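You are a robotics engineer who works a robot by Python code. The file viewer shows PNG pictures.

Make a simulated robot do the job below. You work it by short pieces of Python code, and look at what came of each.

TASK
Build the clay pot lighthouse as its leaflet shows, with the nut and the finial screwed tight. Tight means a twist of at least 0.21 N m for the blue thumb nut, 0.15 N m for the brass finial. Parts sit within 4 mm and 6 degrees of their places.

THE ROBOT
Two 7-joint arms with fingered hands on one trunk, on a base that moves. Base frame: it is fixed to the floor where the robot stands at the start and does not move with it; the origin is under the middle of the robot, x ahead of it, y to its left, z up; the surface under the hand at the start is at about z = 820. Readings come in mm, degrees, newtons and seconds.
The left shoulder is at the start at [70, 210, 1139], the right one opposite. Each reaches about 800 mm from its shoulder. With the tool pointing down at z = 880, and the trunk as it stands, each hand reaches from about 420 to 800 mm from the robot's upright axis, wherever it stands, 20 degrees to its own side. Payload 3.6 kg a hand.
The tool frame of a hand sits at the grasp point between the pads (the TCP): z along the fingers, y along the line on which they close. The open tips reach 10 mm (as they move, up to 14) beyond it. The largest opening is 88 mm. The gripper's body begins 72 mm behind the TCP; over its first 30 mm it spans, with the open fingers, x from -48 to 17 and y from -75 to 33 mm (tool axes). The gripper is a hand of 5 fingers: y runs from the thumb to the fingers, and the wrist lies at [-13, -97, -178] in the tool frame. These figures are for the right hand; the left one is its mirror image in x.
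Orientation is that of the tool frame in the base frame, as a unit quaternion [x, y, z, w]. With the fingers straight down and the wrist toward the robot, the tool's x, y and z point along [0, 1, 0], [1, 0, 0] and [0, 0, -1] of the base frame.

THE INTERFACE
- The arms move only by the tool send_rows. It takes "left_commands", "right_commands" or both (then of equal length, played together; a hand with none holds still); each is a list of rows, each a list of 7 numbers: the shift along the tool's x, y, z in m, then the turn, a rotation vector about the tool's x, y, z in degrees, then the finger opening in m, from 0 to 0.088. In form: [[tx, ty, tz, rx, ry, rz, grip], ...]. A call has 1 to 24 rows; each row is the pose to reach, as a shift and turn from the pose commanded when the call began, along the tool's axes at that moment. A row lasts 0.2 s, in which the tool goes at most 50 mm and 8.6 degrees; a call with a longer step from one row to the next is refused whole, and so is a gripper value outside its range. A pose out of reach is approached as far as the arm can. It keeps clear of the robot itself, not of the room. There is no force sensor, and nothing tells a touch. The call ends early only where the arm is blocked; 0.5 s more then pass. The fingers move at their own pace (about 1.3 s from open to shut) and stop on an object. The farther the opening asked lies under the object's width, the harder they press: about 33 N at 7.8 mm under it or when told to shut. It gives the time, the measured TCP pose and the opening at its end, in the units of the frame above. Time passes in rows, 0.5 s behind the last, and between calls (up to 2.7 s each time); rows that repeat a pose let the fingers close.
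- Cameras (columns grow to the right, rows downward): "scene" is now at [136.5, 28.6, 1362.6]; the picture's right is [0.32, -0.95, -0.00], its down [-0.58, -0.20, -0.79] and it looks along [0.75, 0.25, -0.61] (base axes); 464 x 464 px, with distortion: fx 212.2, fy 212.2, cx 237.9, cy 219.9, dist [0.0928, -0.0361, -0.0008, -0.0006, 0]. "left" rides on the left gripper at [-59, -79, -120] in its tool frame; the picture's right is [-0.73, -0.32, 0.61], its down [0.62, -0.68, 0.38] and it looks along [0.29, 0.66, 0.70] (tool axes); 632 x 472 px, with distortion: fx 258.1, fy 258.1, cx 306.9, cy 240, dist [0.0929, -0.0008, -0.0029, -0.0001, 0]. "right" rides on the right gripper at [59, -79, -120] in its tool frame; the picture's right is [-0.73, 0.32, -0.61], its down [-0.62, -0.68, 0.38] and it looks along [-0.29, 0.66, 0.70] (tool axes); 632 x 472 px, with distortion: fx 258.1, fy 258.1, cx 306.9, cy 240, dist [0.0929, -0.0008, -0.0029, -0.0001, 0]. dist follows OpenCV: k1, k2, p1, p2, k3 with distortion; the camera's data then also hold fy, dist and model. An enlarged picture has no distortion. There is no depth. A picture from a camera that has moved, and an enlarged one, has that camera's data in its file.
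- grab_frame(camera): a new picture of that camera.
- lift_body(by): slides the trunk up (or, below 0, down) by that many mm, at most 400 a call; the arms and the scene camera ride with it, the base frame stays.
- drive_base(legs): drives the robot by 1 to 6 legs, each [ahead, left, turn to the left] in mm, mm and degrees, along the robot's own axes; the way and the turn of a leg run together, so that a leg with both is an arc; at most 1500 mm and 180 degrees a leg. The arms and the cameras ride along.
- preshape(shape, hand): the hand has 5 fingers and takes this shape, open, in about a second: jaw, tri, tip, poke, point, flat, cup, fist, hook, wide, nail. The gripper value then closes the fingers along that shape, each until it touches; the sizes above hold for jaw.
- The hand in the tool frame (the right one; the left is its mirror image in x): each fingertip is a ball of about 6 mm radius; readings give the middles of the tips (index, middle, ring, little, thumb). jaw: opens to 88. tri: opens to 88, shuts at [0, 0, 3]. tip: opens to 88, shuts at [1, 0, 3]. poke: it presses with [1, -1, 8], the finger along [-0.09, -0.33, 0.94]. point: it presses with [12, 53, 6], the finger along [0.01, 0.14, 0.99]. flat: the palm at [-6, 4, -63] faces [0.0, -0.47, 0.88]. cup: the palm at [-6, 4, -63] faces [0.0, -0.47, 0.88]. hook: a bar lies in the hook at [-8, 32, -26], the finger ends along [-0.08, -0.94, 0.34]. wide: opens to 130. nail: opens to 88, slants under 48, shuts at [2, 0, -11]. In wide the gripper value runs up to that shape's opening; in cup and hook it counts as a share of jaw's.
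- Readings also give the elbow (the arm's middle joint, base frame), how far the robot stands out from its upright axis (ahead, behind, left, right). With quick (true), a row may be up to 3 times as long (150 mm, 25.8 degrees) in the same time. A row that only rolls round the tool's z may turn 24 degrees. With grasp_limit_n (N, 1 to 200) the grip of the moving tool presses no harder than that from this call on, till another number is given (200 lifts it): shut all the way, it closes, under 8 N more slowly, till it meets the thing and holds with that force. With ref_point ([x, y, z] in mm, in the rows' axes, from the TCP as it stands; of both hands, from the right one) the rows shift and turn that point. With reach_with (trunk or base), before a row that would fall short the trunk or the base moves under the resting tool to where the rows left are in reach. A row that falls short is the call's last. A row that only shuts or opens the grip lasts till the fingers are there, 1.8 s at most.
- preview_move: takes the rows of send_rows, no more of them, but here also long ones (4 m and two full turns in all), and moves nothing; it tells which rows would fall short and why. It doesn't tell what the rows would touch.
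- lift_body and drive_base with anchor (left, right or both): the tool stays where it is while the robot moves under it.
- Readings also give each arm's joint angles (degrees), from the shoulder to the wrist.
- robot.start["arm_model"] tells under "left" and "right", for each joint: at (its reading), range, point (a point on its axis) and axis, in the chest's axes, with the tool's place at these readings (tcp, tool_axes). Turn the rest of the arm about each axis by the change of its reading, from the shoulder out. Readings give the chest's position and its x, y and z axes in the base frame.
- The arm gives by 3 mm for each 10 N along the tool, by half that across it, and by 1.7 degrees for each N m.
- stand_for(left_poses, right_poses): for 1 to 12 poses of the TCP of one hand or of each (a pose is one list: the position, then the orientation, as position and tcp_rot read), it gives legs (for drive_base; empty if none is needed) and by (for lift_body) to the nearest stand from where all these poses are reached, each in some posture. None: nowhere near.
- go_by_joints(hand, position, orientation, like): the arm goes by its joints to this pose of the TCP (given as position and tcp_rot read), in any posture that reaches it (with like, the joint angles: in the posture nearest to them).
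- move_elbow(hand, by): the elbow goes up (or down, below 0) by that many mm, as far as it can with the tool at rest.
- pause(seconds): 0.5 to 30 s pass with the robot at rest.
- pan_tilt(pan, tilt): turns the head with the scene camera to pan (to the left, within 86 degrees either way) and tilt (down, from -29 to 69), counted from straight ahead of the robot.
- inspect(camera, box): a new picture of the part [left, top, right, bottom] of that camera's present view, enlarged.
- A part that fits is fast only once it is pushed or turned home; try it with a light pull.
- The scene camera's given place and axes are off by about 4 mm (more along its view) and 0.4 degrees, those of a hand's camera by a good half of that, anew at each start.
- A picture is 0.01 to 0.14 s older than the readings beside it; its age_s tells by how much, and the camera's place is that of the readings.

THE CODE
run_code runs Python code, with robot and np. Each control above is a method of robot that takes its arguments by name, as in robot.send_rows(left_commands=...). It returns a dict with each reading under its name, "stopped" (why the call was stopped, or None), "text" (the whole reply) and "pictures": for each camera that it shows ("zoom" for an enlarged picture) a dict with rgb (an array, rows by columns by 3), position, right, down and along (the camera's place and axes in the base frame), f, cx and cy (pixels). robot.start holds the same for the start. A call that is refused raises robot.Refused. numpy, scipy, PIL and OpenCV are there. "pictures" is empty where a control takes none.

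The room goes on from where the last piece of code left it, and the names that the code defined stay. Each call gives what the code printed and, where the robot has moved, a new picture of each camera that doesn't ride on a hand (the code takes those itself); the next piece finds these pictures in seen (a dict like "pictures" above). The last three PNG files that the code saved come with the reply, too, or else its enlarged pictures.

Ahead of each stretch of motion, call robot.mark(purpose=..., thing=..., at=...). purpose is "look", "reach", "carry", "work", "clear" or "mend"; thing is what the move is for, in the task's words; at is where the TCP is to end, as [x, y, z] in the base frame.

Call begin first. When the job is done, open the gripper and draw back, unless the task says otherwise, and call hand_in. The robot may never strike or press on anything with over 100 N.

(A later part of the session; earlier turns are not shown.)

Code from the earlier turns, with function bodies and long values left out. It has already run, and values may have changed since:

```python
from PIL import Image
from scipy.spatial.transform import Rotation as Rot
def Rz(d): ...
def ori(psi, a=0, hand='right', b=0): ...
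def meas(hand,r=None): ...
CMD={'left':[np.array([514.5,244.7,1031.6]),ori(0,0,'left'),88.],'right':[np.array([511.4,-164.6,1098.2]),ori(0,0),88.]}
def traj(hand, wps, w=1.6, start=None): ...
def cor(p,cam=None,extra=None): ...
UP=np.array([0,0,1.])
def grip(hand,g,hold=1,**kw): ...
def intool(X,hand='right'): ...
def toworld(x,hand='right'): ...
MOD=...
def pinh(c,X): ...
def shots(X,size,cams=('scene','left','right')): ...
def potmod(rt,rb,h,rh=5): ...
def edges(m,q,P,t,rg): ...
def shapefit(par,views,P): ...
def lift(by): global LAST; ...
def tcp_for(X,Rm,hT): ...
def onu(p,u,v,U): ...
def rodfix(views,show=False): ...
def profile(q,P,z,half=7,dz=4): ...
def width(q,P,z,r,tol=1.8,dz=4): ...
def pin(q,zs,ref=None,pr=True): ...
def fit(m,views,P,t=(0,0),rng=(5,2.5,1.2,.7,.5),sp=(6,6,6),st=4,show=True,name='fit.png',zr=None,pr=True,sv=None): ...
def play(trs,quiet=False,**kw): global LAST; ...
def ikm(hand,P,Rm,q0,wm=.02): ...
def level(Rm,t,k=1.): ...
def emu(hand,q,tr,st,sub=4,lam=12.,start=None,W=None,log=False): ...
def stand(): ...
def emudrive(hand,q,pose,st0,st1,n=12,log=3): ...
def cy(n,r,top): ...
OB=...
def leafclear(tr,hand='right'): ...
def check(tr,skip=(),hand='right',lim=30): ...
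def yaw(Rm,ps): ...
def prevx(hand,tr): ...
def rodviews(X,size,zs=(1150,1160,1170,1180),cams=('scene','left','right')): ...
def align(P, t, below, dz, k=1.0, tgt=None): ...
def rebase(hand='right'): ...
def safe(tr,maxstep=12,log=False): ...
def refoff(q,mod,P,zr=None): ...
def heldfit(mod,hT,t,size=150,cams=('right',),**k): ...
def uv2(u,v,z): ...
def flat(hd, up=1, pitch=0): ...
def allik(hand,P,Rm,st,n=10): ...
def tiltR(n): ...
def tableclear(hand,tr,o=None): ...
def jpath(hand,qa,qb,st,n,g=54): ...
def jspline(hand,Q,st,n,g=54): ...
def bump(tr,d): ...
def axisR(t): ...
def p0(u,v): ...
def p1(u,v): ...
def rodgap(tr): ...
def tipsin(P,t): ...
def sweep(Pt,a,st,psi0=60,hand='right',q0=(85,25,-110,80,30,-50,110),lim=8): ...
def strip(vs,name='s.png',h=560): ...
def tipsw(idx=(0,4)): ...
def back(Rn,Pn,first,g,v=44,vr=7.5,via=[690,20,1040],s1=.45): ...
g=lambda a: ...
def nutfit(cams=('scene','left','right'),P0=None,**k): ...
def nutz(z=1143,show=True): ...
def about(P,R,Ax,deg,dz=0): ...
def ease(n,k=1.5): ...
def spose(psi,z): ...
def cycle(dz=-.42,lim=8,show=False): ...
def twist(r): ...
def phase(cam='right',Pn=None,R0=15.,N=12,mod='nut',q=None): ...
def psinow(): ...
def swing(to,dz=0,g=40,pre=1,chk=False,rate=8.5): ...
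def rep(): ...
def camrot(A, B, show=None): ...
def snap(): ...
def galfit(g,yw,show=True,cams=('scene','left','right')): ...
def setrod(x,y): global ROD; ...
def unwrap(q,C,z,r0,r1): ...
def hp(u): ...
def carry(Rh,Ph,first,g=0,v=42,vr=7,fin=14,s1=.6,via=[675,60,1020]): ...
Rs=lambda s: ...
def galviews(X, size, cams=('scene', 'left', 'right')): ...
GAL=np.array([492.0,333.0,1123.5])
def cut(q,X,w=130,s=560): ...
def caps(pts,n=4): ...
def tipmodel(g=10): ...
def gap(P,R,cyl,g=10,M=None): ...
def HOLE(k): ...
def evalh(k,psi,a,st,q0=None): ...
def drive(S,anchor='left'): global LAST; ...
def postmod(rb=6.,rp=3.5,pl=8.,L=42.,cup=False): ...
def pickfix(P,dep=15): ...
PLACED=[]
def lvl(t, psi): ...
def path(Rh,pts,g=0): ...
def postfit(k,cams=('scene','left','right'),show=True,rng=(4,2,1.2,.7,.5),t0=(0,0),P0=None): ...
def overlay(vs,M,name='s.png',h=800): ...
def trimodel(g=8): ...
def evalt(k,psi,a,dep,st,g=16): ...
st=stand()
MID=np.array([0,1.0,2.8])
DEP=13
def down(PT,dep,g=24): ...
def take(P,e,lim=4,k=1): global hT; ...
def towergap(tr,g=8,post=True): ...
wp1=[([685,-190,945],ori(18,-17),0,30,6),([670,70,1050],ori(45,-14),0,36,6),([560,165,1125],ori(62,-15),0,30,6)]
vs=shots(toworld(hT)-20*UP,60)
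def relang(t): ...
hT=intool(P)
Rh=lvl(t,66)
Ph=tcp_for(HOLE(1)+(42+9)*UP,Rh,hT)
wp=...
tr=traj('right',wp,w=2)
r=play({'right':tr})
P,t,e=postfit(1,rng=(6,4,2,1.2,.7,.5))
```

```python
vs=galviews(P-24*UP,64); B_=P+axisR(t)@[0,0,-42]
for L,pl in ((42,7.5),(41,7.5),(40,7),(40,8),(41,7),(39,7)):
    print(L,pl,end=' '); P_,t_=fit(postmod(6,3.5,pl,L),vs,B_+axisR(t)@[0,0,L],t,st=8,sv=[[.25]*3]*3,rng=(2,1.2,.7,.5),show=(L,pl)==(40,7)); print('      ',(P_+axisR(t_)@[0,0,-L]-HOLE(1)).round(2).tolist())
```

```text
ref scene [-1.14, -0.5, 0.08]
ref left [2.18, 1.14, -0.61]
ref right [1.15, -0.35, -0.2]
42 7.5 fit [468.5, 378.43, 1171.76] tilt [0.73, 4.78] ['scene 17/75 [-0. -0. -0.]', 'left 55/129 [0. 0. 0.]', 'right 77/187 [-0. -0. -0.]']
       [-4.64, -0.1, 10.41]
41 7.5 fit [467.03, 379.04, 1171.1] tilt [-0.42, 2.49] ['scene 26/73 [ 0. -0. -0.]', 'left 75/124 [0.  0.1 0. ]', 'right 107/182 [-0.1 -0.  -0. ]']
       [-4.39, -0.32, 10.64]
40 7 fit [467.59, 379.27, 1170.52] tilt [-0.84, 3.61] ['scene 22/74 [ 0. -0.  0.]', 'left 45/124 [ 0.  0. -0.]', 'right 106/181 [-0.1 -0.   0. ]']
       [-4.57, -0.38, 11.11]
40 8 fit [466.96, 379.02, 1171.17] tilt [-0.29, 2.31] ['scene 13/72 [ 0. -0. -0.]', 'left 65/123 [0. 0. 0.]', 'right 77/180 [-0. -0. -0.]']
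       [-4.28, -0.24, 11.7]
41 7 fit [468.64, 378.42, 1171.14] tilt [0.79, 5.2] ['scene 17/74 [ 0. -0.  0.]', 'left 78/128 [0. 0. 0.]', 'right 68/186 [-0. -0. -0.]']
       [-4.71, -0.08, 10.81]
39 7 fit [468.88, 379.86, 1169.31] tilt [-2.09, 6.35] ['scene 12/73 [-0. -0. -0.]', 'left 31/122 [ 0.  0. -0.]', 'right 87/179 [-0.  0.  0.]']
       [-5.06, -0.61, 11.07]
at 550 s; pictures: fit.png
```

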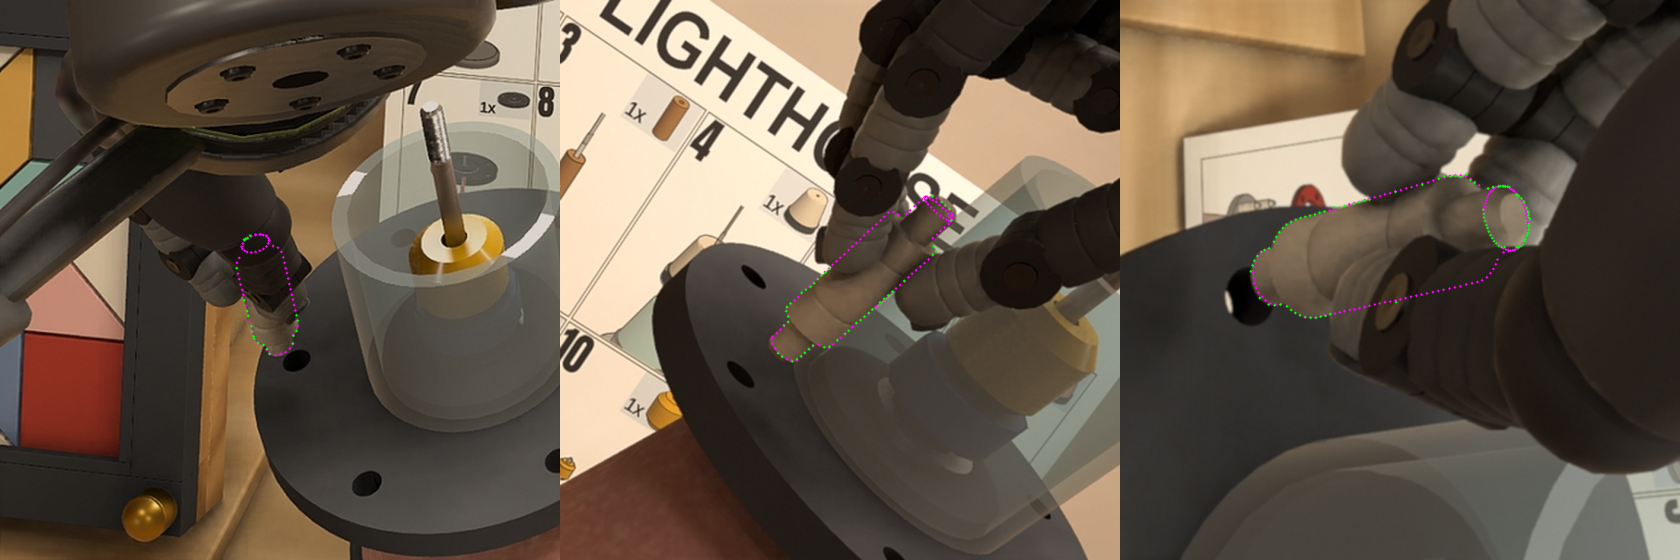

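```python
PL=41; MOD['post']=postmod(6,3.5,7.5,PL); MOD['postcup']=postmod(6,3.5,7.5,PL,True); MOD['postcup']['pieces'][2]=[(7,-33.5),(7,-41.5)]
def postfit(k,cams=('scene','left','right'),show=True,rng=(3,2,1.2,.7,.5),t0=(0,0),P0=None):
    P0=toworld(hT) if P0 is None else P0
    vs=galviews(P0-24*UP,64,cams); P,t=fit('post',vs,P0,t0,st=6,sv=[[.25]*3]*len(cams),rng=rng,show=show); e=P+axisR(t)@[0,0,-PL]-HOLE(k); print('tip - hole',e.round(2).tolist(),'in tool',intool(P),relang(t)); return P,t,e
P=np.array([467.03,379.04,1171.1]); t=np.array([-.42,2.49]); hT=intool(P)
P1,R1=align(P,t,PL,10.64-2.5,tgt=HOLE(1))
r=play({'right':traj('right',[(P1,R1,0,4,4)])}); P,t,e=postfit(1)
```

```text
right t 551.6 pos [ 467.5  378.5 1152. ] err [-0.3 -0.5 -1.5] rot err [0.15, 0.4, -0.2] open 5.3 q [116.2, 12.3, -103.9, 107.6, 71.9, -63.6, 64.8] elb [522.3, 24.3, 1387.9]
stopped: None | chest [100.3, 72.8, 1259.2] base [99.2, 70.2, 30.0]
ref scene [-1.26, -0.56, 0.15]
ref left [2.09, 1.17, -0.57]
ref right [0.67, -1.0, 0.05]
fit [469.04, 378.54, 1162.24] tilt [0.1, -0.21] ['scene 22/71 [ 0.1 -0.1 -0. ]', 'left 69/121 [-0.  0. -0.]', 'right 114/183 [-0.1  0.1  0. ]']
tip - hole [-0.44, -0.44, 1.74] in tool [-3.2  1.  -9.8] (-9.9, 1.6)
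at 552 s; pictures: scene, fit.png
```

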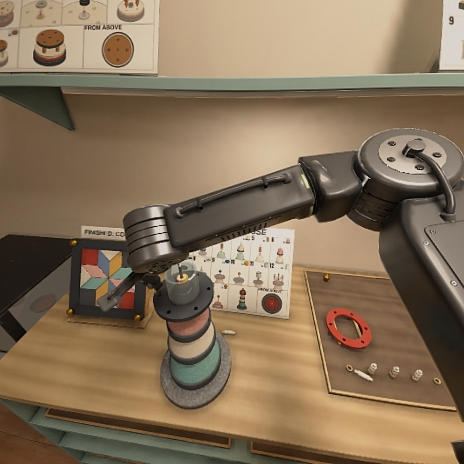

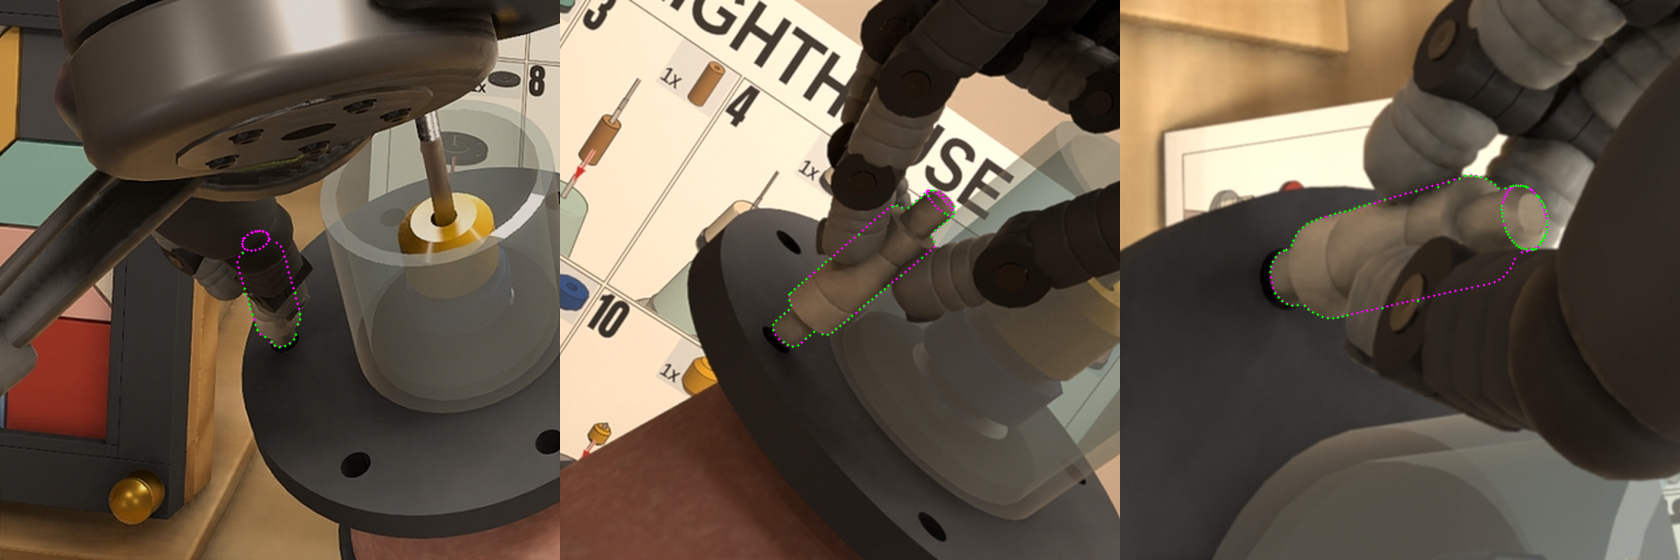

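```python
hT=intool(P); P1=CMD['right'][0]-e*[1,1,0]
robot.mark(purpose='work',thing='post',at=(P1-9*UP).tolist())
r=play({'right':traj('right',[(P1-.5*UP,R1,0,1),(P1-7*UP,R1,0,2.5)],w=1.2)}); P,t,e=postfit(1)
strip(shots(GAL+[-15,25,55],70))
```

```text
right t 553.1 pos [ 466.7  379.  1146.5] err [-1.6 -0.5  0. ] rot err [0.03, 0.43, -0.1] open 5.6 q [115.5, 12.1, -104.3, 107.6, 70.9, -63.4, 65.4] elb [526.3, 28.0, 1386.0]
stopped: None | chest [100.3, 72.8, 1259.2] base [99.1, 70.2, 30.0]
ref scene [-1.19, -0.37, 0.01]
ref left [1.99, 1.27, -0.68]
ref right [1.07, -0.07, 0.46]
fit [468.99, 379.65, 1155.73] tilt [-0.48, -0.46] ['scene 9/68 [ 0.1 -0.   0. ]', 'left 66/120 [-0.  -0.  -0.1]', 'right 87/179 [-0.  0.  0.]']
tip - hole [-0.32, 0.25, -4.77] in tool [-3.4  1.8 -8.7] (-9.5, 1.9)
at 553 s; pictures: scene, fit.png, s.png
```

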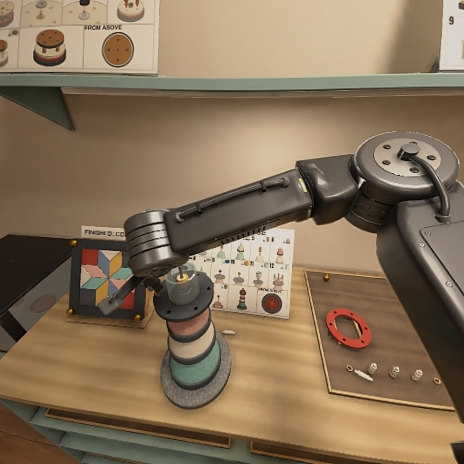

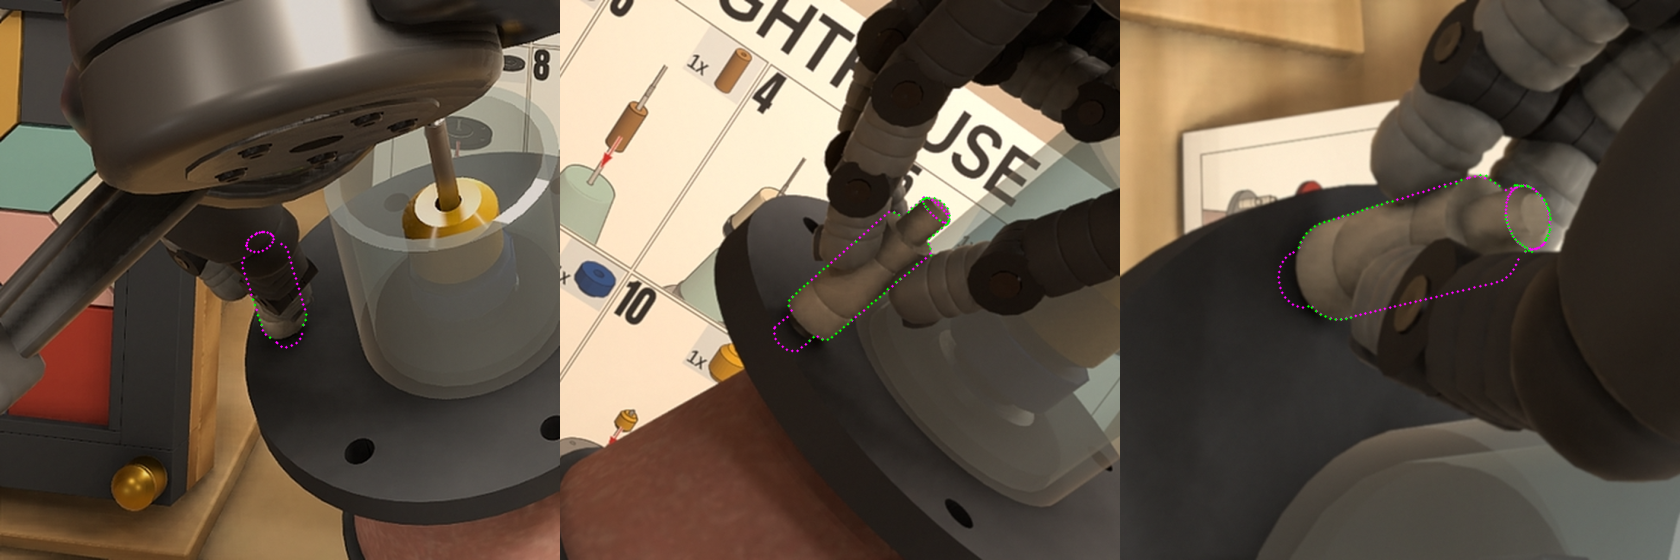

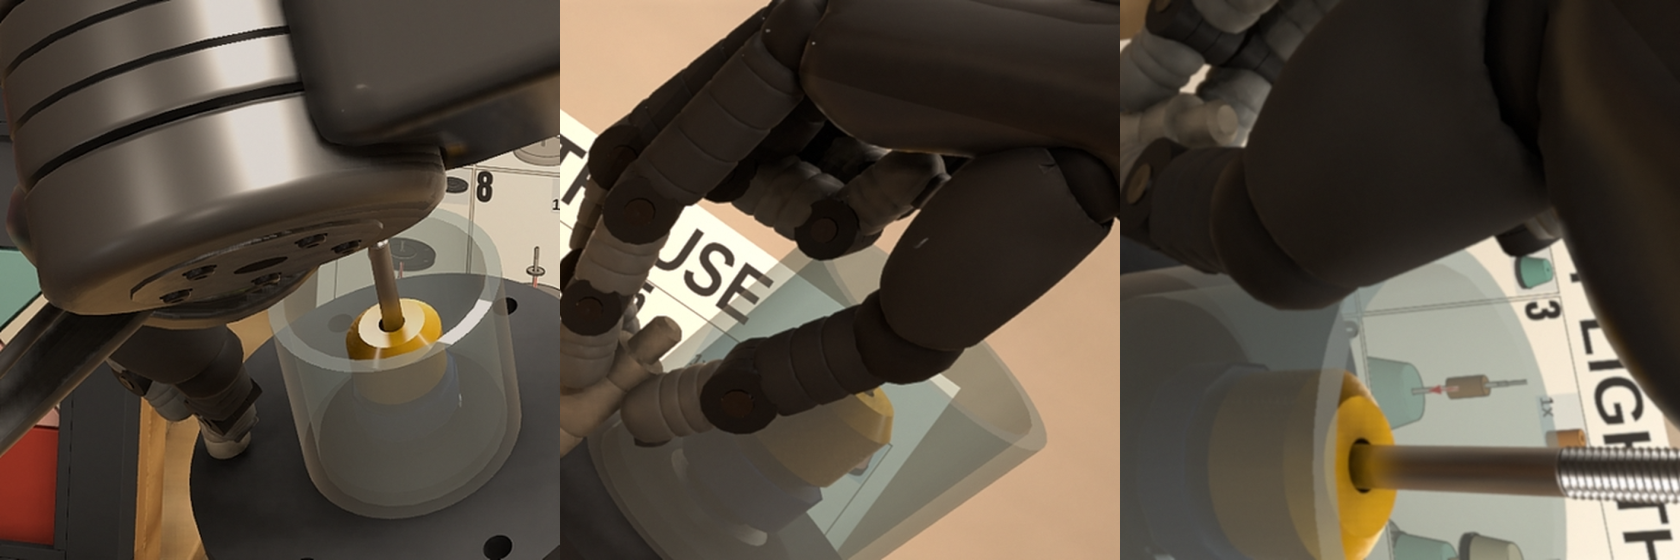

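```python
hT=intool(P); Pc,Rc,_=CMD['right']; R2=Rc@Rot.from_euler('y',-4,degrees=True).as_matrix(); P2=Pc+Rc@MID-R2@MID-4*UP
r=play({'right':traj('right',[(P2,R2,0,2,2)],w=1.2)}); P,t,e=postfit(1)
```

```text
right t 554.2 pos [ 468.   379.2 1142.8] err [-0.1 -0.3  0.3] rot err [-0.08, 0.45, 0.1] open 5.8 q [116.3, 9.9, -105.4, 107.4, 69.5, -65.6, 65.6] elb [517.8, 40.0, 1387.4]
stopped: None | chest [99.9, 72.6, 1259.3] base [99.1, 70.2, 30.0]
ref scene [-1.33, -0.54, 0.12]
ref left [-0.06, -1.81, -1.27]
ref right [0.34, -1.3, 1.76]
fit [470.93, 378.93, 1152.9] tilt [0.05, 1.49] ['scene 12/69 [0.1 0.  0.1]', 'left 52/119 [-0.1 -0.1 -0.1]', 'right 61/190 [0.  0.  0.1]']
tip - hole [0.23, -0.09, -7.58] in tool [-5.2  1.2 -9.1] (-15.5, 2.1)
at 554 s; pictures: scene, fit.png
```

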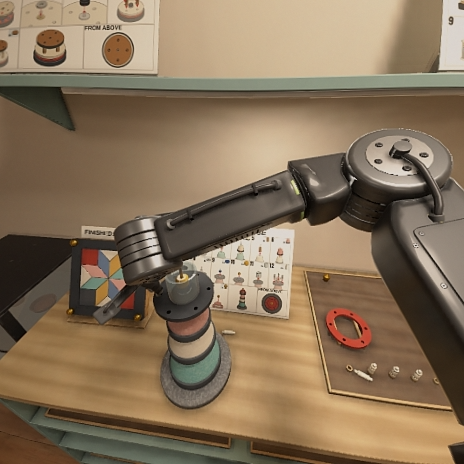

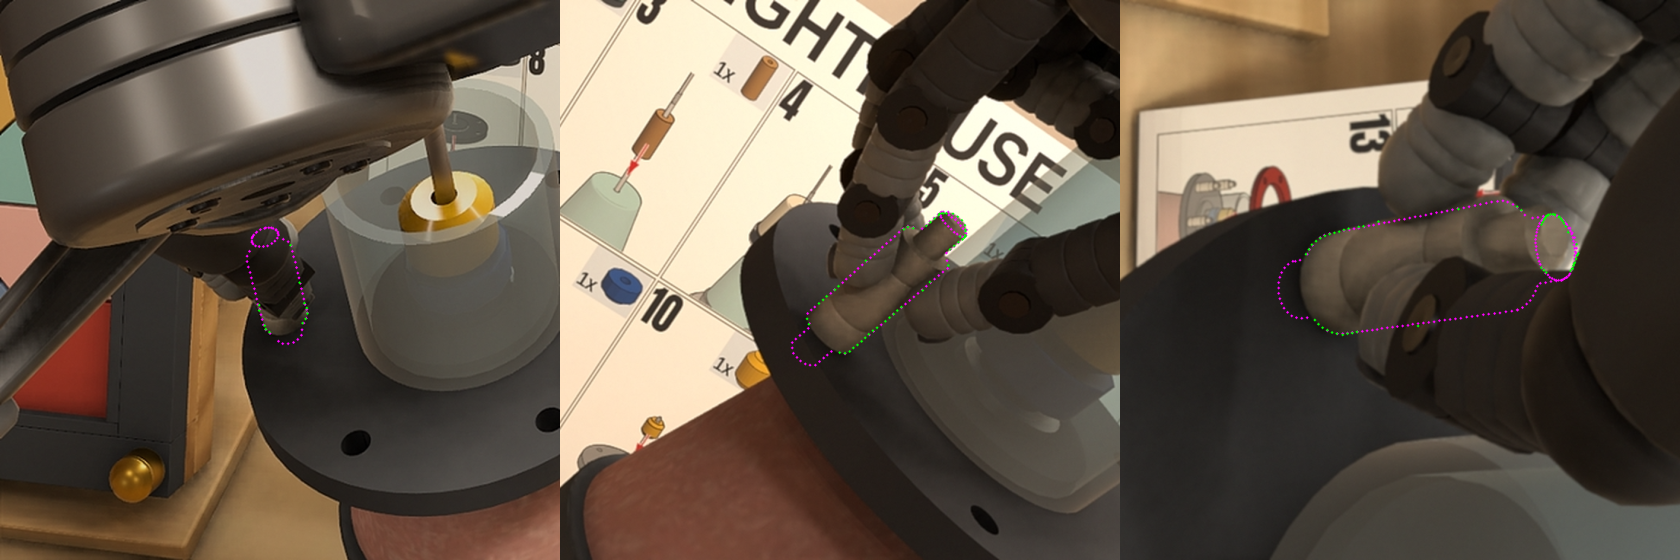

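```python
hT=intool(P); Pc,Rc,_=CMD['right']
r=play({'right':traj('right',[(Pc+3*UP,Rc,0,2)],w=1)}); P,t,e=postfit(1)
```

```text
right t 555.2 pos [ 468.1  379.3 1144.6] err [-0.  -0.2 -0.9] rot err [-0.08, 0.45, 0.1] open 4.9 q [116.5, 10.0, -105.2, 107.4, 69.9, -65.8, 65.4] elb [517.6, 38.2, 1390.5]
stopped: None | chest [100.1, 72.9, 1259.2] base [99.1, 70.2, 30.0]
ref scene [-1.15, -0.59, 0.14]
ref left [0.24, -2.0, -1.41]
ref right [1.04, -1.74, -0.8]
fit [470.49, 379.69, 1153.78] tilt [-1.13, 0.55] ['scene 13/72 [0. 0. 0.]', 'left 55/119 [-0.1 -0.1 -0.1]', 'right 51/189 [0.  0.1 0.1]']
tip - hole [0.46, -0.17, -6.71] in tool [-4.2  1.6 -8.4] (-14.2, 2.8)
at 555 s; pictures: scene, fit.png
```

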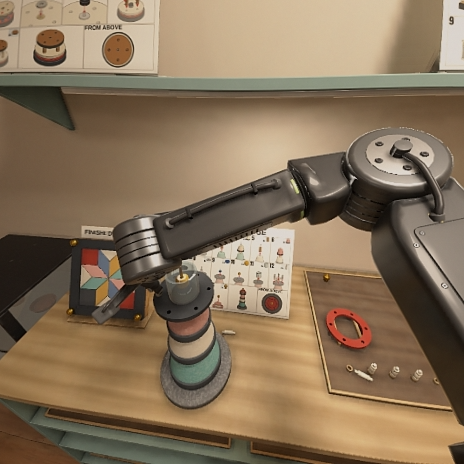

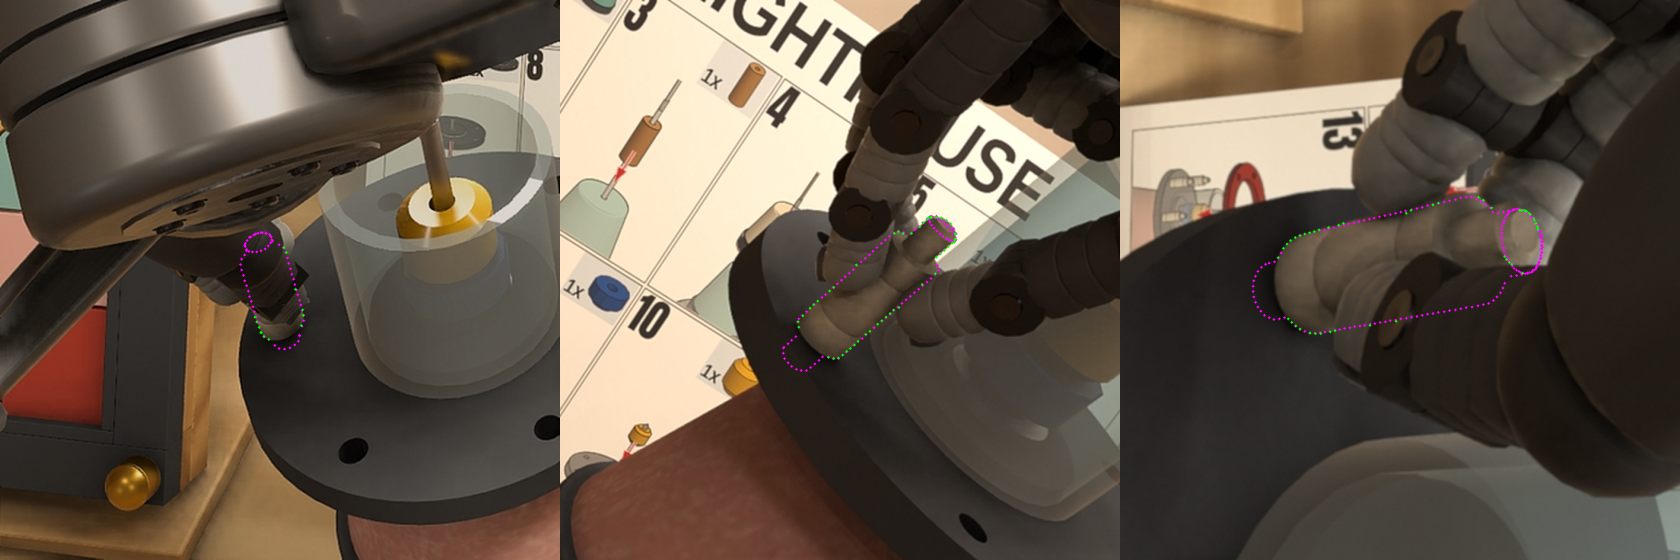

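```python
def foot(k,cams=('left','scene','right')):
    out=[]
    for cam in cams:
        q=shots(HOLE(k)+6*UP,30,(cam,))[0]; c=cor(q); sc=c['f']/((HOLE(k)-c['position'])@c['along']); out.append((255*(cut(q,HOLE(k)+6*UP,18*sc,450)/255.)**.6).astype(np.uint8))
    return np.hstack(out)
a_=foot(1)
hT=intool(P); r=play({'right':traj('right',[(Pc+5*UP,Rc,0,2)],w=1)}); P,t,e=postfit(1,show=False)
Image.fromarray(np.vstack([a_,foot(1)])).save('s.png')
```

```text
right t 555.7 pos [ 468.4  379.5 1146.6] err [ 0.3 -0.  -0.9] rot err [-0.08, 0.45, 0.1] open 5.2 q [116.6, 9.9, -105.0, 107.3, 70.1, -65.9, 65.3] elb [519.5, 41.0, 1390.4]
stopped: None | chest [100.2, 73.0, 1259.2] base [99.1, 70.2, 30.0]
ref scene [-1.21, -0.58, 0.09]
ref left [0.2, -1.97, -1.42]
ref right [0.64, -0.2, 1.51]
fit [470.31, 379.33, 1155.36] tilt [-0.67, 0.5] ['scene 13/70 [0. 0. 0.]', 'left 59/120 [-0.  -0.1 -0.1]', 'right 57/187 [-0.   0.1  0. ]']
tip - hole [0.32, -0.2, -5.14] in tool [-3.9  0.9 -8. ] (-14.3, 2.4)
at 556 s; pictures: scene, s.png
```

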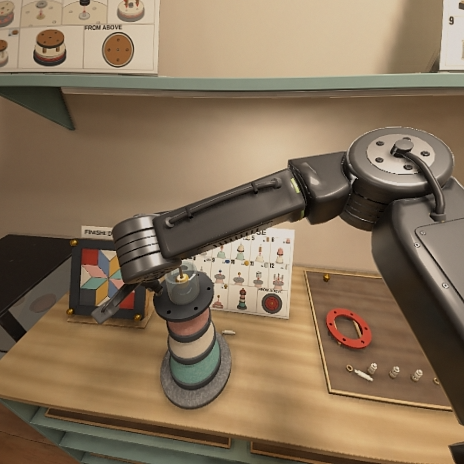

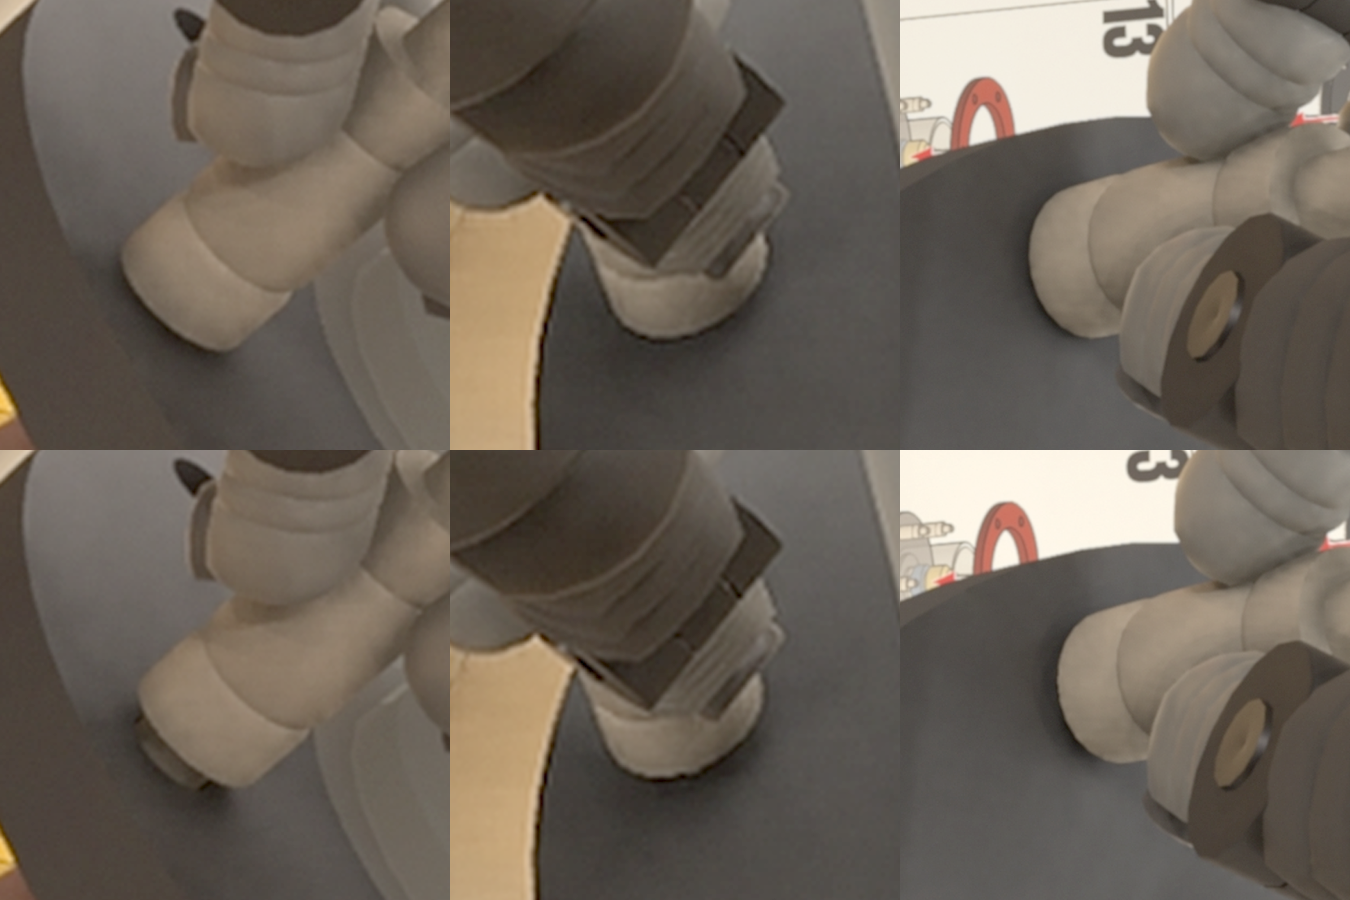

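```python
hT=intool(P)
r=play({'right':traj('right',[(Pc-3.2*UP,Rc,0,2.5)],w=1)+[(Pc-3.2*UP,Rc,0)]},grasp_limit_n=10); print(r['right_fingertips']); P,t,e=postfit(1,P0=HOLE(1)+33.5*UP); a_=foot(1)
r=play({'right':traj('right',[(Pc+4.5*UP,Rc,0,2.5)],w=1)},grasp_limit_n=4); P,t,e=postfit(1,show=False,P0=HOLE(1)+34.5*UP)
Image.fromarray(np.vstack([a_,foot(1)])).save('s.png')
```

```text
right t 557.0 pos [ 469.4  379.2 1142. ] err [ 1.3 -0.3  2.7] rot err [-0.24, 0.24, 0.06] open 3.9 q [116.0, 9.9, -105.4, 107.5, 69.2, -65.7, 65.8] elb [521.5, 39.5, 1389.1]
stopped: None | chest [98.8, 72.2, 1260.7] base [99.2, 70.2, 30.0]
[[7.5, 5.1, 2.5], [-8.7, 5.9, 2.6], [-21.2, -3.4, -55.0], [-30.7, -5.6, -59.5], [-0.6, -9.9, 1.6]]
ref scene [-1.06, -0.2, -0.17]
ref left [0.12, -1.66, -1.39]
ref right [1.01, 0.05, -0.2]
fit [469.78, 379.13, 1153.01] tilt [-0.31, -0.32] ['scene 13/69 [0. 0. 0.]', 'left 54/119 [-0. -0. -0.]', 'right 79/186 [-0.  0. -0.]']
tip - hole [0.38, -0.15, -7.49] in tool [ -3.1   0.4 -10.6] (-13.9, 1.7)
right t 558.2 pos [ 466.1  379.7 1147.2] err [-2.   0.2  0.2] rot err [-0.21, 0.35, 0.06] open 4.7 q [116.4, 10.1, -104.8, 107.4, 70.0, -66.1, 65.2] elb [519.0, 39.5, 1389.3]
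stopped: None | chest [99.2, 72.7, 1260.5] base [99.1, 70.2, 30.0]
ref scene [-1.19, -0.66, 0.13]
ref left [0.2, -2.02, -1.39]
ref right [0.34, -0.1, 0.58]
fit [469.6, 379.4, 1156.54] tilt [-0.79, -1.02] ['scene 12/69 [ 0. -0.  0.]', 'left 63/120 [-0.1 -0.1 -0.1]', 'right 88/185 [0.  0.1 0.1]']
tip - hole [0.7, -0.22, -3.95] in tool [-5.5  1.4 -8.2] (-13.0, 1.8)
at 558 s; pictures: scene, fit.png, s.png
```

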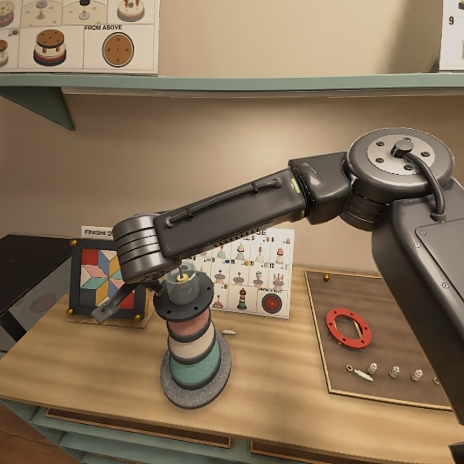

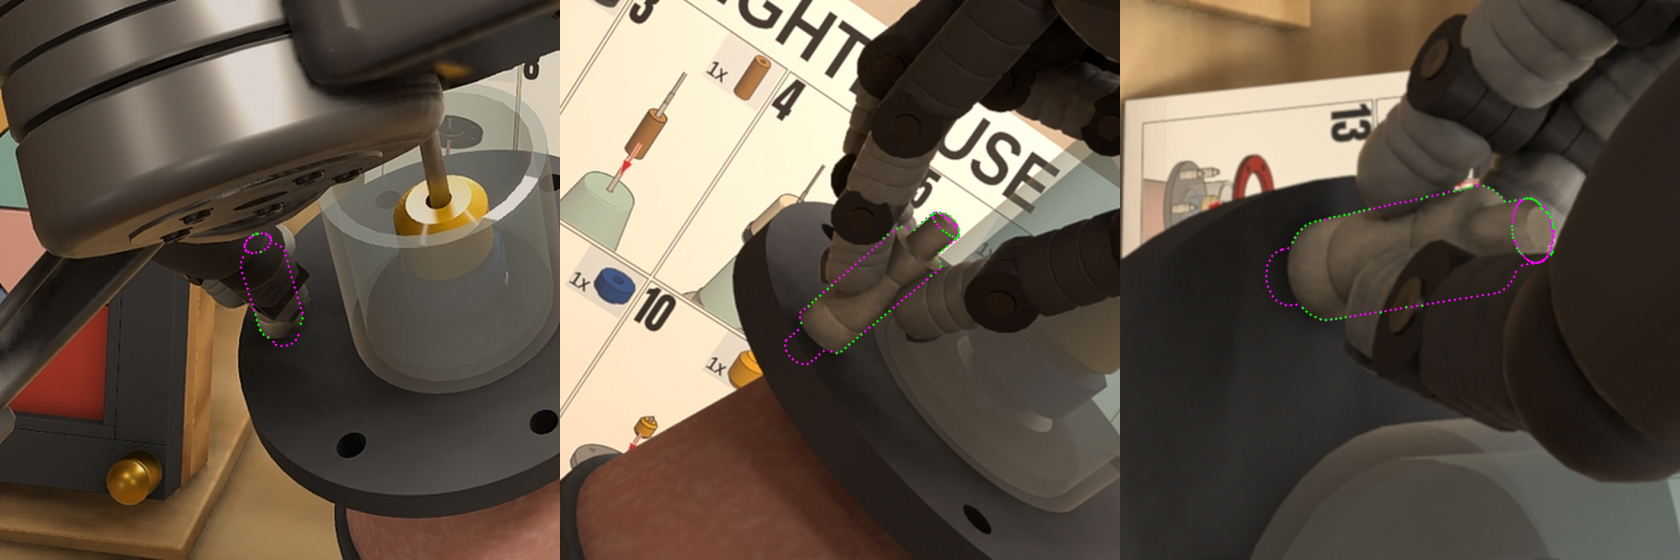

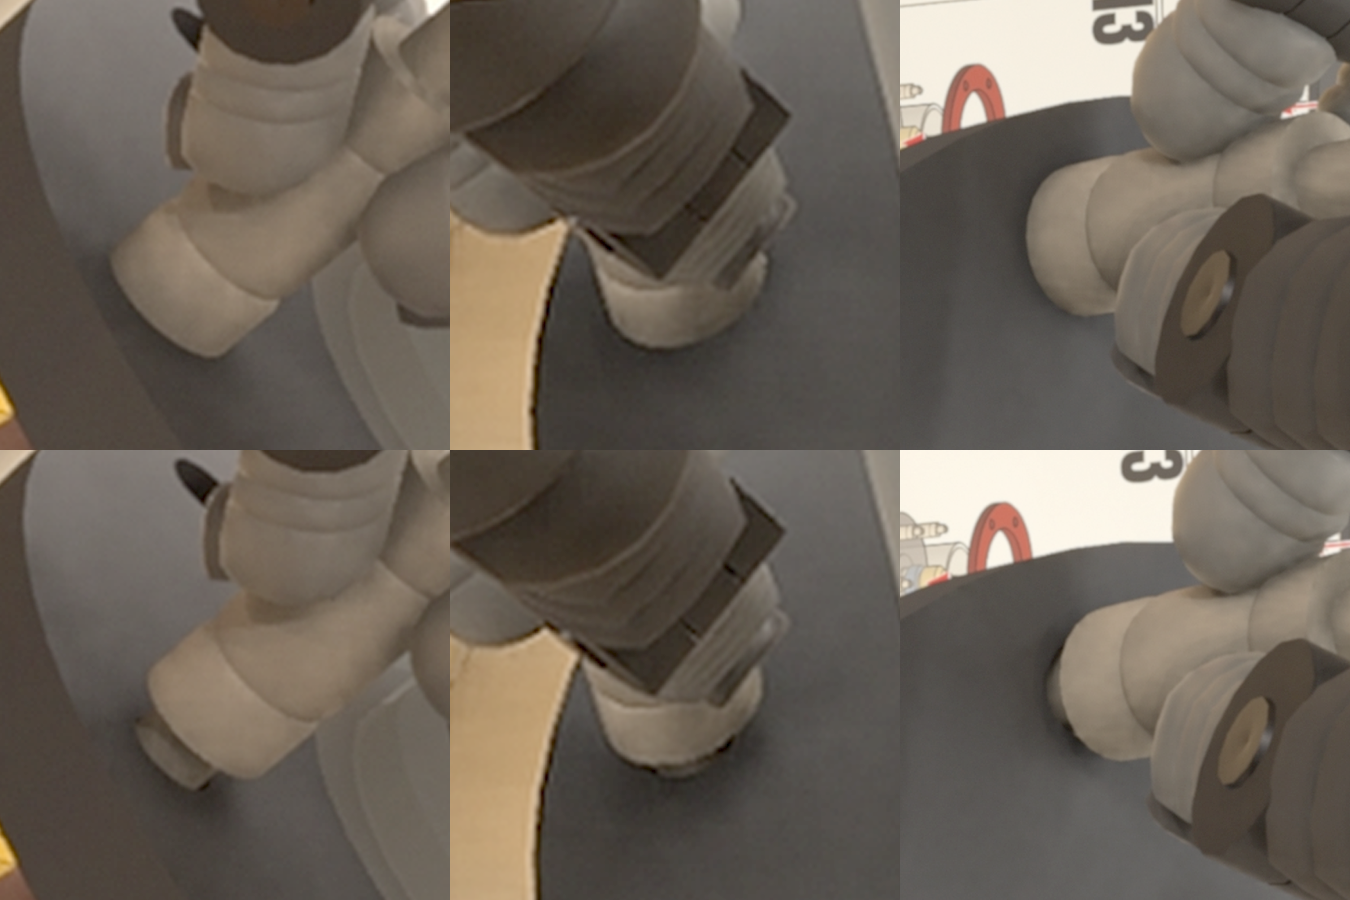

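```python
r=play({'right':traj('right',[(Pc+0.3*UP,Rc,0,3)],w=1)},quiet=True)
robot.mark(purpose='clear',thing='post',at=(Pc+[-15,5,35]).tolist())
r=grip('right',20); PLACED=[1]; Pc,Rc,_=CMD['right']
Rp=ori(10,-14); PT=np.array([638.9,-221.2,871.])
wp=[(Pc+[-3,1,18],Rc,20,8,7),(Pc+[-22,0,42],Rc,22,16,7),([412,308,1208],Rc,24,32,7),([490,218,1185],ori(66,-14),24,42,7),([680,70,1050],ori(45,-12),24,44,7),([668,-140,940],ori(15,-14),24,44,7),(PT+[0,0,22],Rp,24,28,7)]
tr=traj('right',wp,w=1.8); print(towergap(tr,20,False)[:12]); OB.pop('p5'); check(tr,skip=('rod','glass','gal','boss','lamp'),lim=50); safe(tr,14)
robot.mark(purpose='reach',thing='post',at=(PT-12*UP).tolist())
r=play({'right':tr})
P,t,e=postfit(1,('scene','left'),P0=HOLE(1)+33.5*UP,show=False); Image.fromarray(foot(1,('left','scene'))).save('s.png')
vs=shots(PT-18*UP,60); P,t=fit('postcup',vs,PT,(0,0),st=.3); print(intool(P))
```

```text
opening 19.4 tips [[7.4, 16.2, 4.2], [-7.1, 15.8, 3.1], [-21.0, -4.7, -48.5], [-30.3, -6.8, -52.0], [0.0, -16.3, 1.7]] pos err [-0.1 -0.1 -1.1]
[4, 4, 4, 11, 20, 21, 27, 30, 30, 38, 52, 72]
near: {'p3': 37, 'p4': 16, 'tower3': 29} leaflet/wall (67, 237) floor 55
emu step 8.2 err 0.0 end [  98.  108. -135.  118.   21.  -45.   62.]
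27 rows; every row is in reach
right t 568.1 pos [ 634.7 -221.8  893.7] err [-4.2 -0.6  0.7] rot err [0.04, 0.29, -0.31] open 21.9 q [83.6, 104.7, -124.4, 118.5, 18.6, -43.4, 70.3] elb [364.8, -368.7, 1249.3]
stopped: None | chest [98.4, 69.2, 1258.5] base [99.2, 70.2, 30.0]
ref scene [-1.01, -0.15, -0.02]
ref left [-0.17, -0.38, 0.35]
fit [470.02, 379.2, 1153.05] tilt [-0.1, 0.16] ['scene 48/69 [-0.  0. -0.]', 'left 83/120 [0. 0. 0.]']
tip - hole [0.27, 0.07, -7.45] in tool [ 539.7  -62.5 -400.6] (-13.8, -0.1)
fit [638.54, -221.32, 871.65] tilt [0.02, 0.12] ['scene 44/57 [-0.6 -0.3 -0.6]', 'left 49/62 [-0.4  0.1 -0.4]', 'right 185/196 [0.2 0.1 0.2]']
[ 5.1  4.  21.4]
at 568 s; pictures: scene, s.png, fit.png
```

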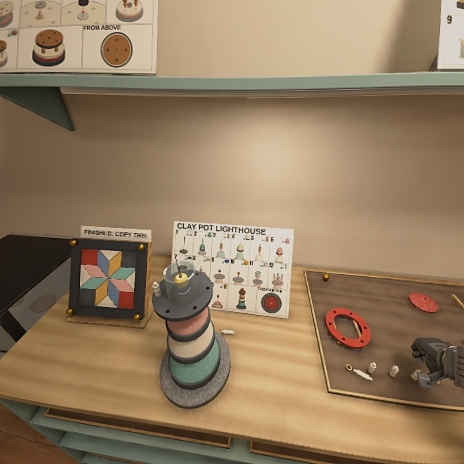

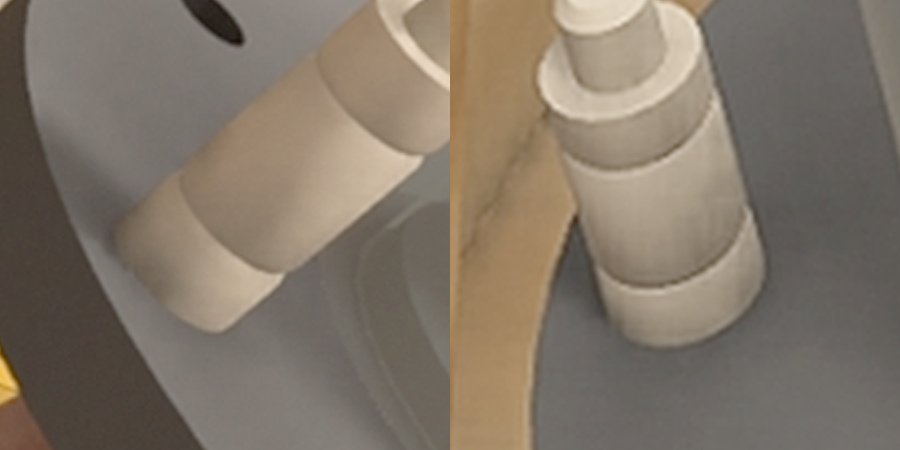

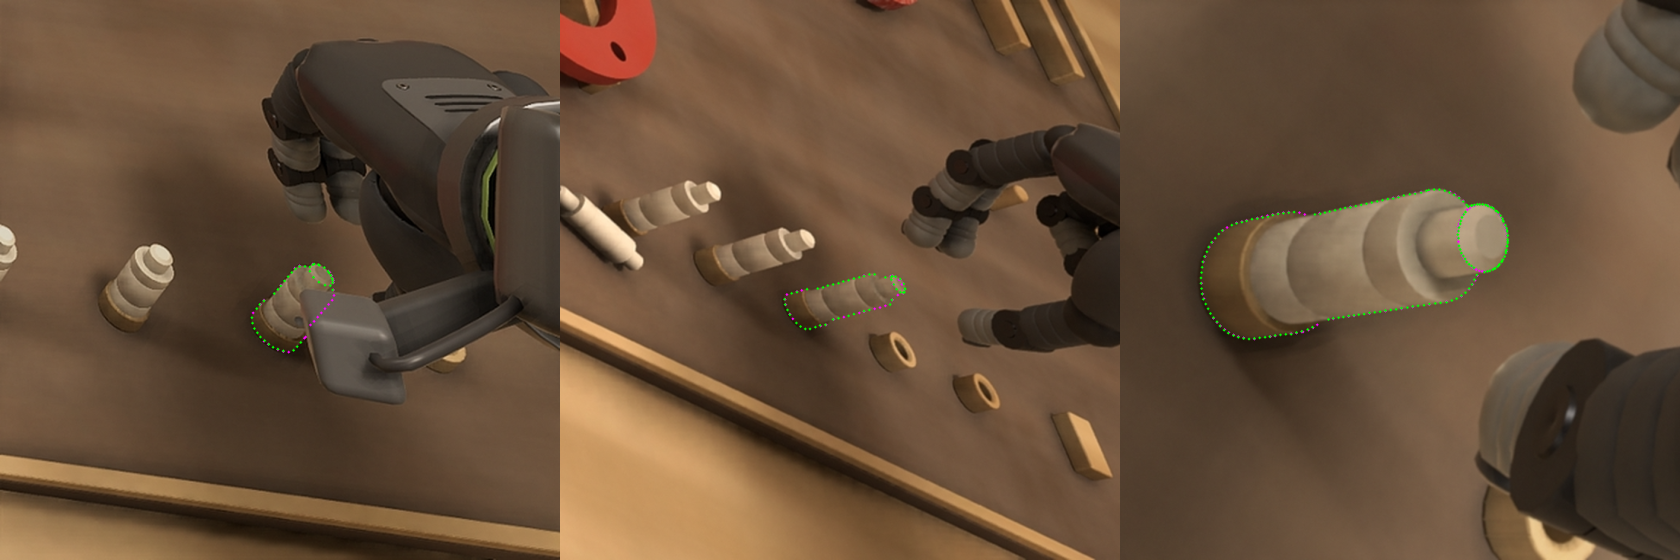

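```python
PT=P.copy(); P,e=down(PT,DEP)
assert np.abs(e).max()<3
P,t=take(P,e,4,2); print(relang(t))
```

```text
right t 569.6 pos [ 638.7 -221.5  859.1] err [-3.1 -1.3 -1.6] rot err [0.04, 0.29, -0.31] open 21.9 q [77.8, 97.6, -126.4, 113.2, 10.1, -41.0, 83.4] elb [399.9, -353.0, 1247.6]
stopped: None | chest [97.9, 69.7, 1261.8] base [99.1, 70.2, 30.0]
fit [638.66, -220.46, 872.09] tilt [0.05, 0.14] ['left 44/63 [-0.9 -0.3 -0.8]', 'right 182/207 [0.2 0.1 0.2]']
off [-1.1  1.5  2.7] [[7.3, 17.7, 4.4], [-6.4, 17.5, 2.8], [-20.7, -6.8, -46.7], [-30.3, -6.8, -52.0], [0.0, -18.5, 2.4]]
right t 571.3 pos [ 637.1 -219.5  861. ] err [-3.6 -0.8  0.3] rot err [0.04, 0.29, -0.31] open 3.8 q [77.7, 97.7, -126.5, 113.6, 9.9, -41.3, 83.5] elb [399.9, -353.0, 1247.6]
stopped: None | chest [97.9, 69.7, 1261.8] base [99.2, 70.2, 30.0]
[[7.4, 6.7, 4.1], [-7.2, 9.2, 4.8], [-20.3, -6.0, -49.6], [-29.7, -7.1, -54.4], [-0.6, -9.9, 0.8]]
right t 573.3 pos [ 636.  -219.4  910.5] err [-4.7 -0.7 -0.2] rot err [0.04, 0.29, -0.31] open 2.0 q [77.0, 105.0, -116.4, 120.1, 21.3, -44.1, 69.3] elb [368.9, -368.2, 1259.3]
stopped: None | chest [97.8, 69.6, 1261.8] base [99.1, 70.2, 30.0]
[[7.4, 6.7, 4.1], [-6.6, 8.1, 3.8], [-21.3, -4.7, -51.9], [-30.0, -6.2, -56.9], [-0.1, -11.0, 2.1]]
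fit [636.46, -222.61, 921.85] tilt [-0.46, -2.67] ['left 29/63 [-0.5 -0.3 -0.5]', 'right 106/189 [0.1 0.  0.1]']
[ -5.9  -0.1 -10.2]
(-13.0, -2.8)
at 573 s; pictures: scene, fit.png
```

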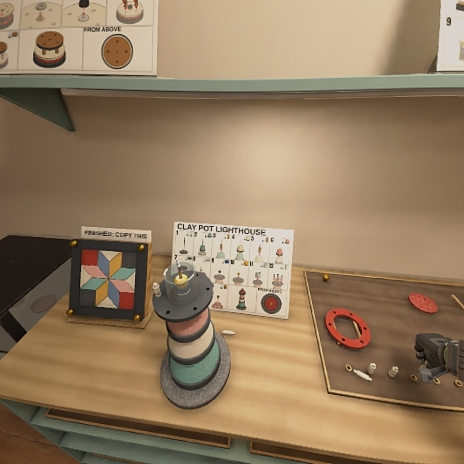

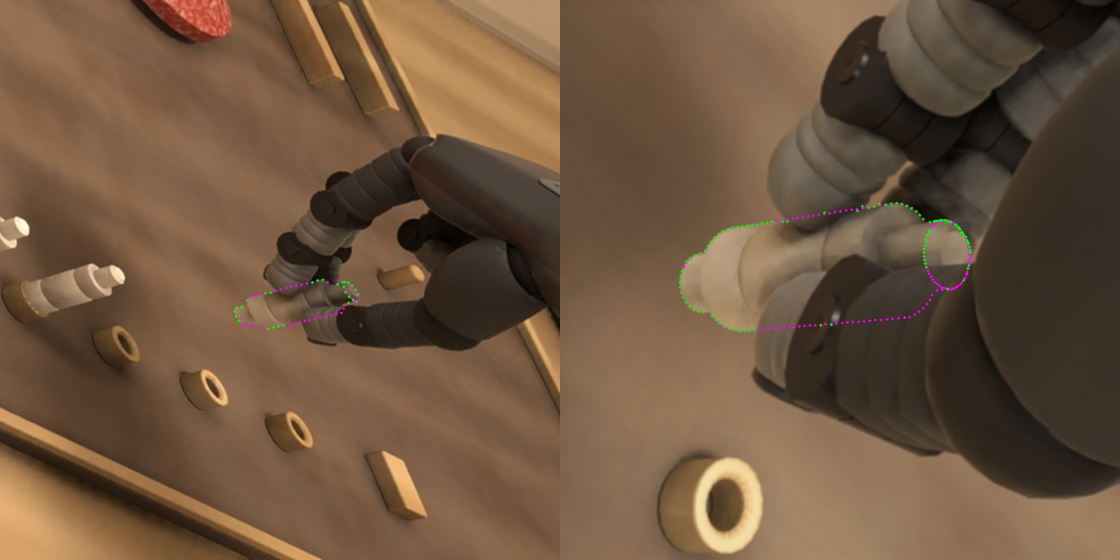

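```python
def bias(): return CMD['right'][0]-meas('right')[0]
BI=np.array([2.5,0.3,0.3])
Rh=lvl(t,124); Ph=tcp_for(HOLE(2)+(PL+8)*UP,Rh,hT)+BI*.5
tr=traj('right',path(Rh,[([670,-130,945],.15,32),([640,80,1060],.55,38),([480,215,1178],.9,36),(Ph+[-22,-35,30],1,28),(Ph+[-6,-5,14],1,14),(Ph,1,8)]),w=2.2)
print(towergap(tr)[-14:]); check(tr,skip=('rod','glass','gal','boss','lamp'),lim=50); safe(tr,16,log=6)
r=play({'right':tr}); print(r['right_fingertips'])
P,t,e=postfit(2,rng=(6,4,2,1.2,.7,.5))
```

```text
[100, 84, 74, 63, 49, 40, 33, 33, 31, 24, 17, 12, 9, 7]
near: {'p3': 46, 'p4': 35, 'tower3': 42} leaflet/wall (101, 273) floor 76
   [  77.  104. -116.  120.   22.  -44.   68.] err 0 step 1 [ 369. -368. 1261.]
   [  82.   92. -101.  128.   47.  -48.   32.] err 0 step 7 [ 432. -336. 1254.]
   [ 95.  70. -92. 130.  78. -57.   3.] err 0 step 4 [ 515. -255. 1272.]
   [103.  42. -84. 125.  96. -61.  -5.] err 0 step 5 [ 562. -117. 1321.]
   [100.  26. -86. 111.  95. -59. -11.] err 0 step 1 [ 562.  -31. 1315.]
   [ 99.  26. -86. 111.  94. -58. -11.] err 0 step 0 [ 563.  -30. 1311.]
emu step 7.0 err 0.0 end [ 99.  26. -86. 111.  94. -58. -11.]
27 rows; every row is in reach
right t 580.3 pos [ 438.8  334.8 1157.8] err [-0.8  0.2  0.5] rot err [-0.06, 0.27, -0.34] open 5.4 q [97.0, 26.1, -83.0, 111.2, 93.0, -60.9, -11.0] elb [565.3, -27.3, 1299.6]
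stopped: None | chest [99.1, 72.7, 1260.0] base [99.2, 70.2, 30.0]
[[7.9, 4.4, 3.2], [-7.3, 8.0, 2.7], [-21.3, -4.7, -51.9], [-30.9, -6.1, -56.9], [-0.4, -9.7, 1.9]]
ref scene [-1.18, -0.4, 0.15]
ref left [1.31, -0.21, 0.05]
ref right [0.08, -0.08, 0.0]
fit [440.02, 336.37, 1169.2] tilt [-0.13, -5.66] ['scene 51/71 [-0. -0. -0.]', 'left 49/127 [-0.   0.  -0.1]', 'right 113/181 [0.  0.  0.1]']
tip - hole [3.13, -0.38, 8.9] in tool [ -4.4   0.1 -10.7] (-8.2, 0.8)
at 580 s; pictures: scene, fit.png
```

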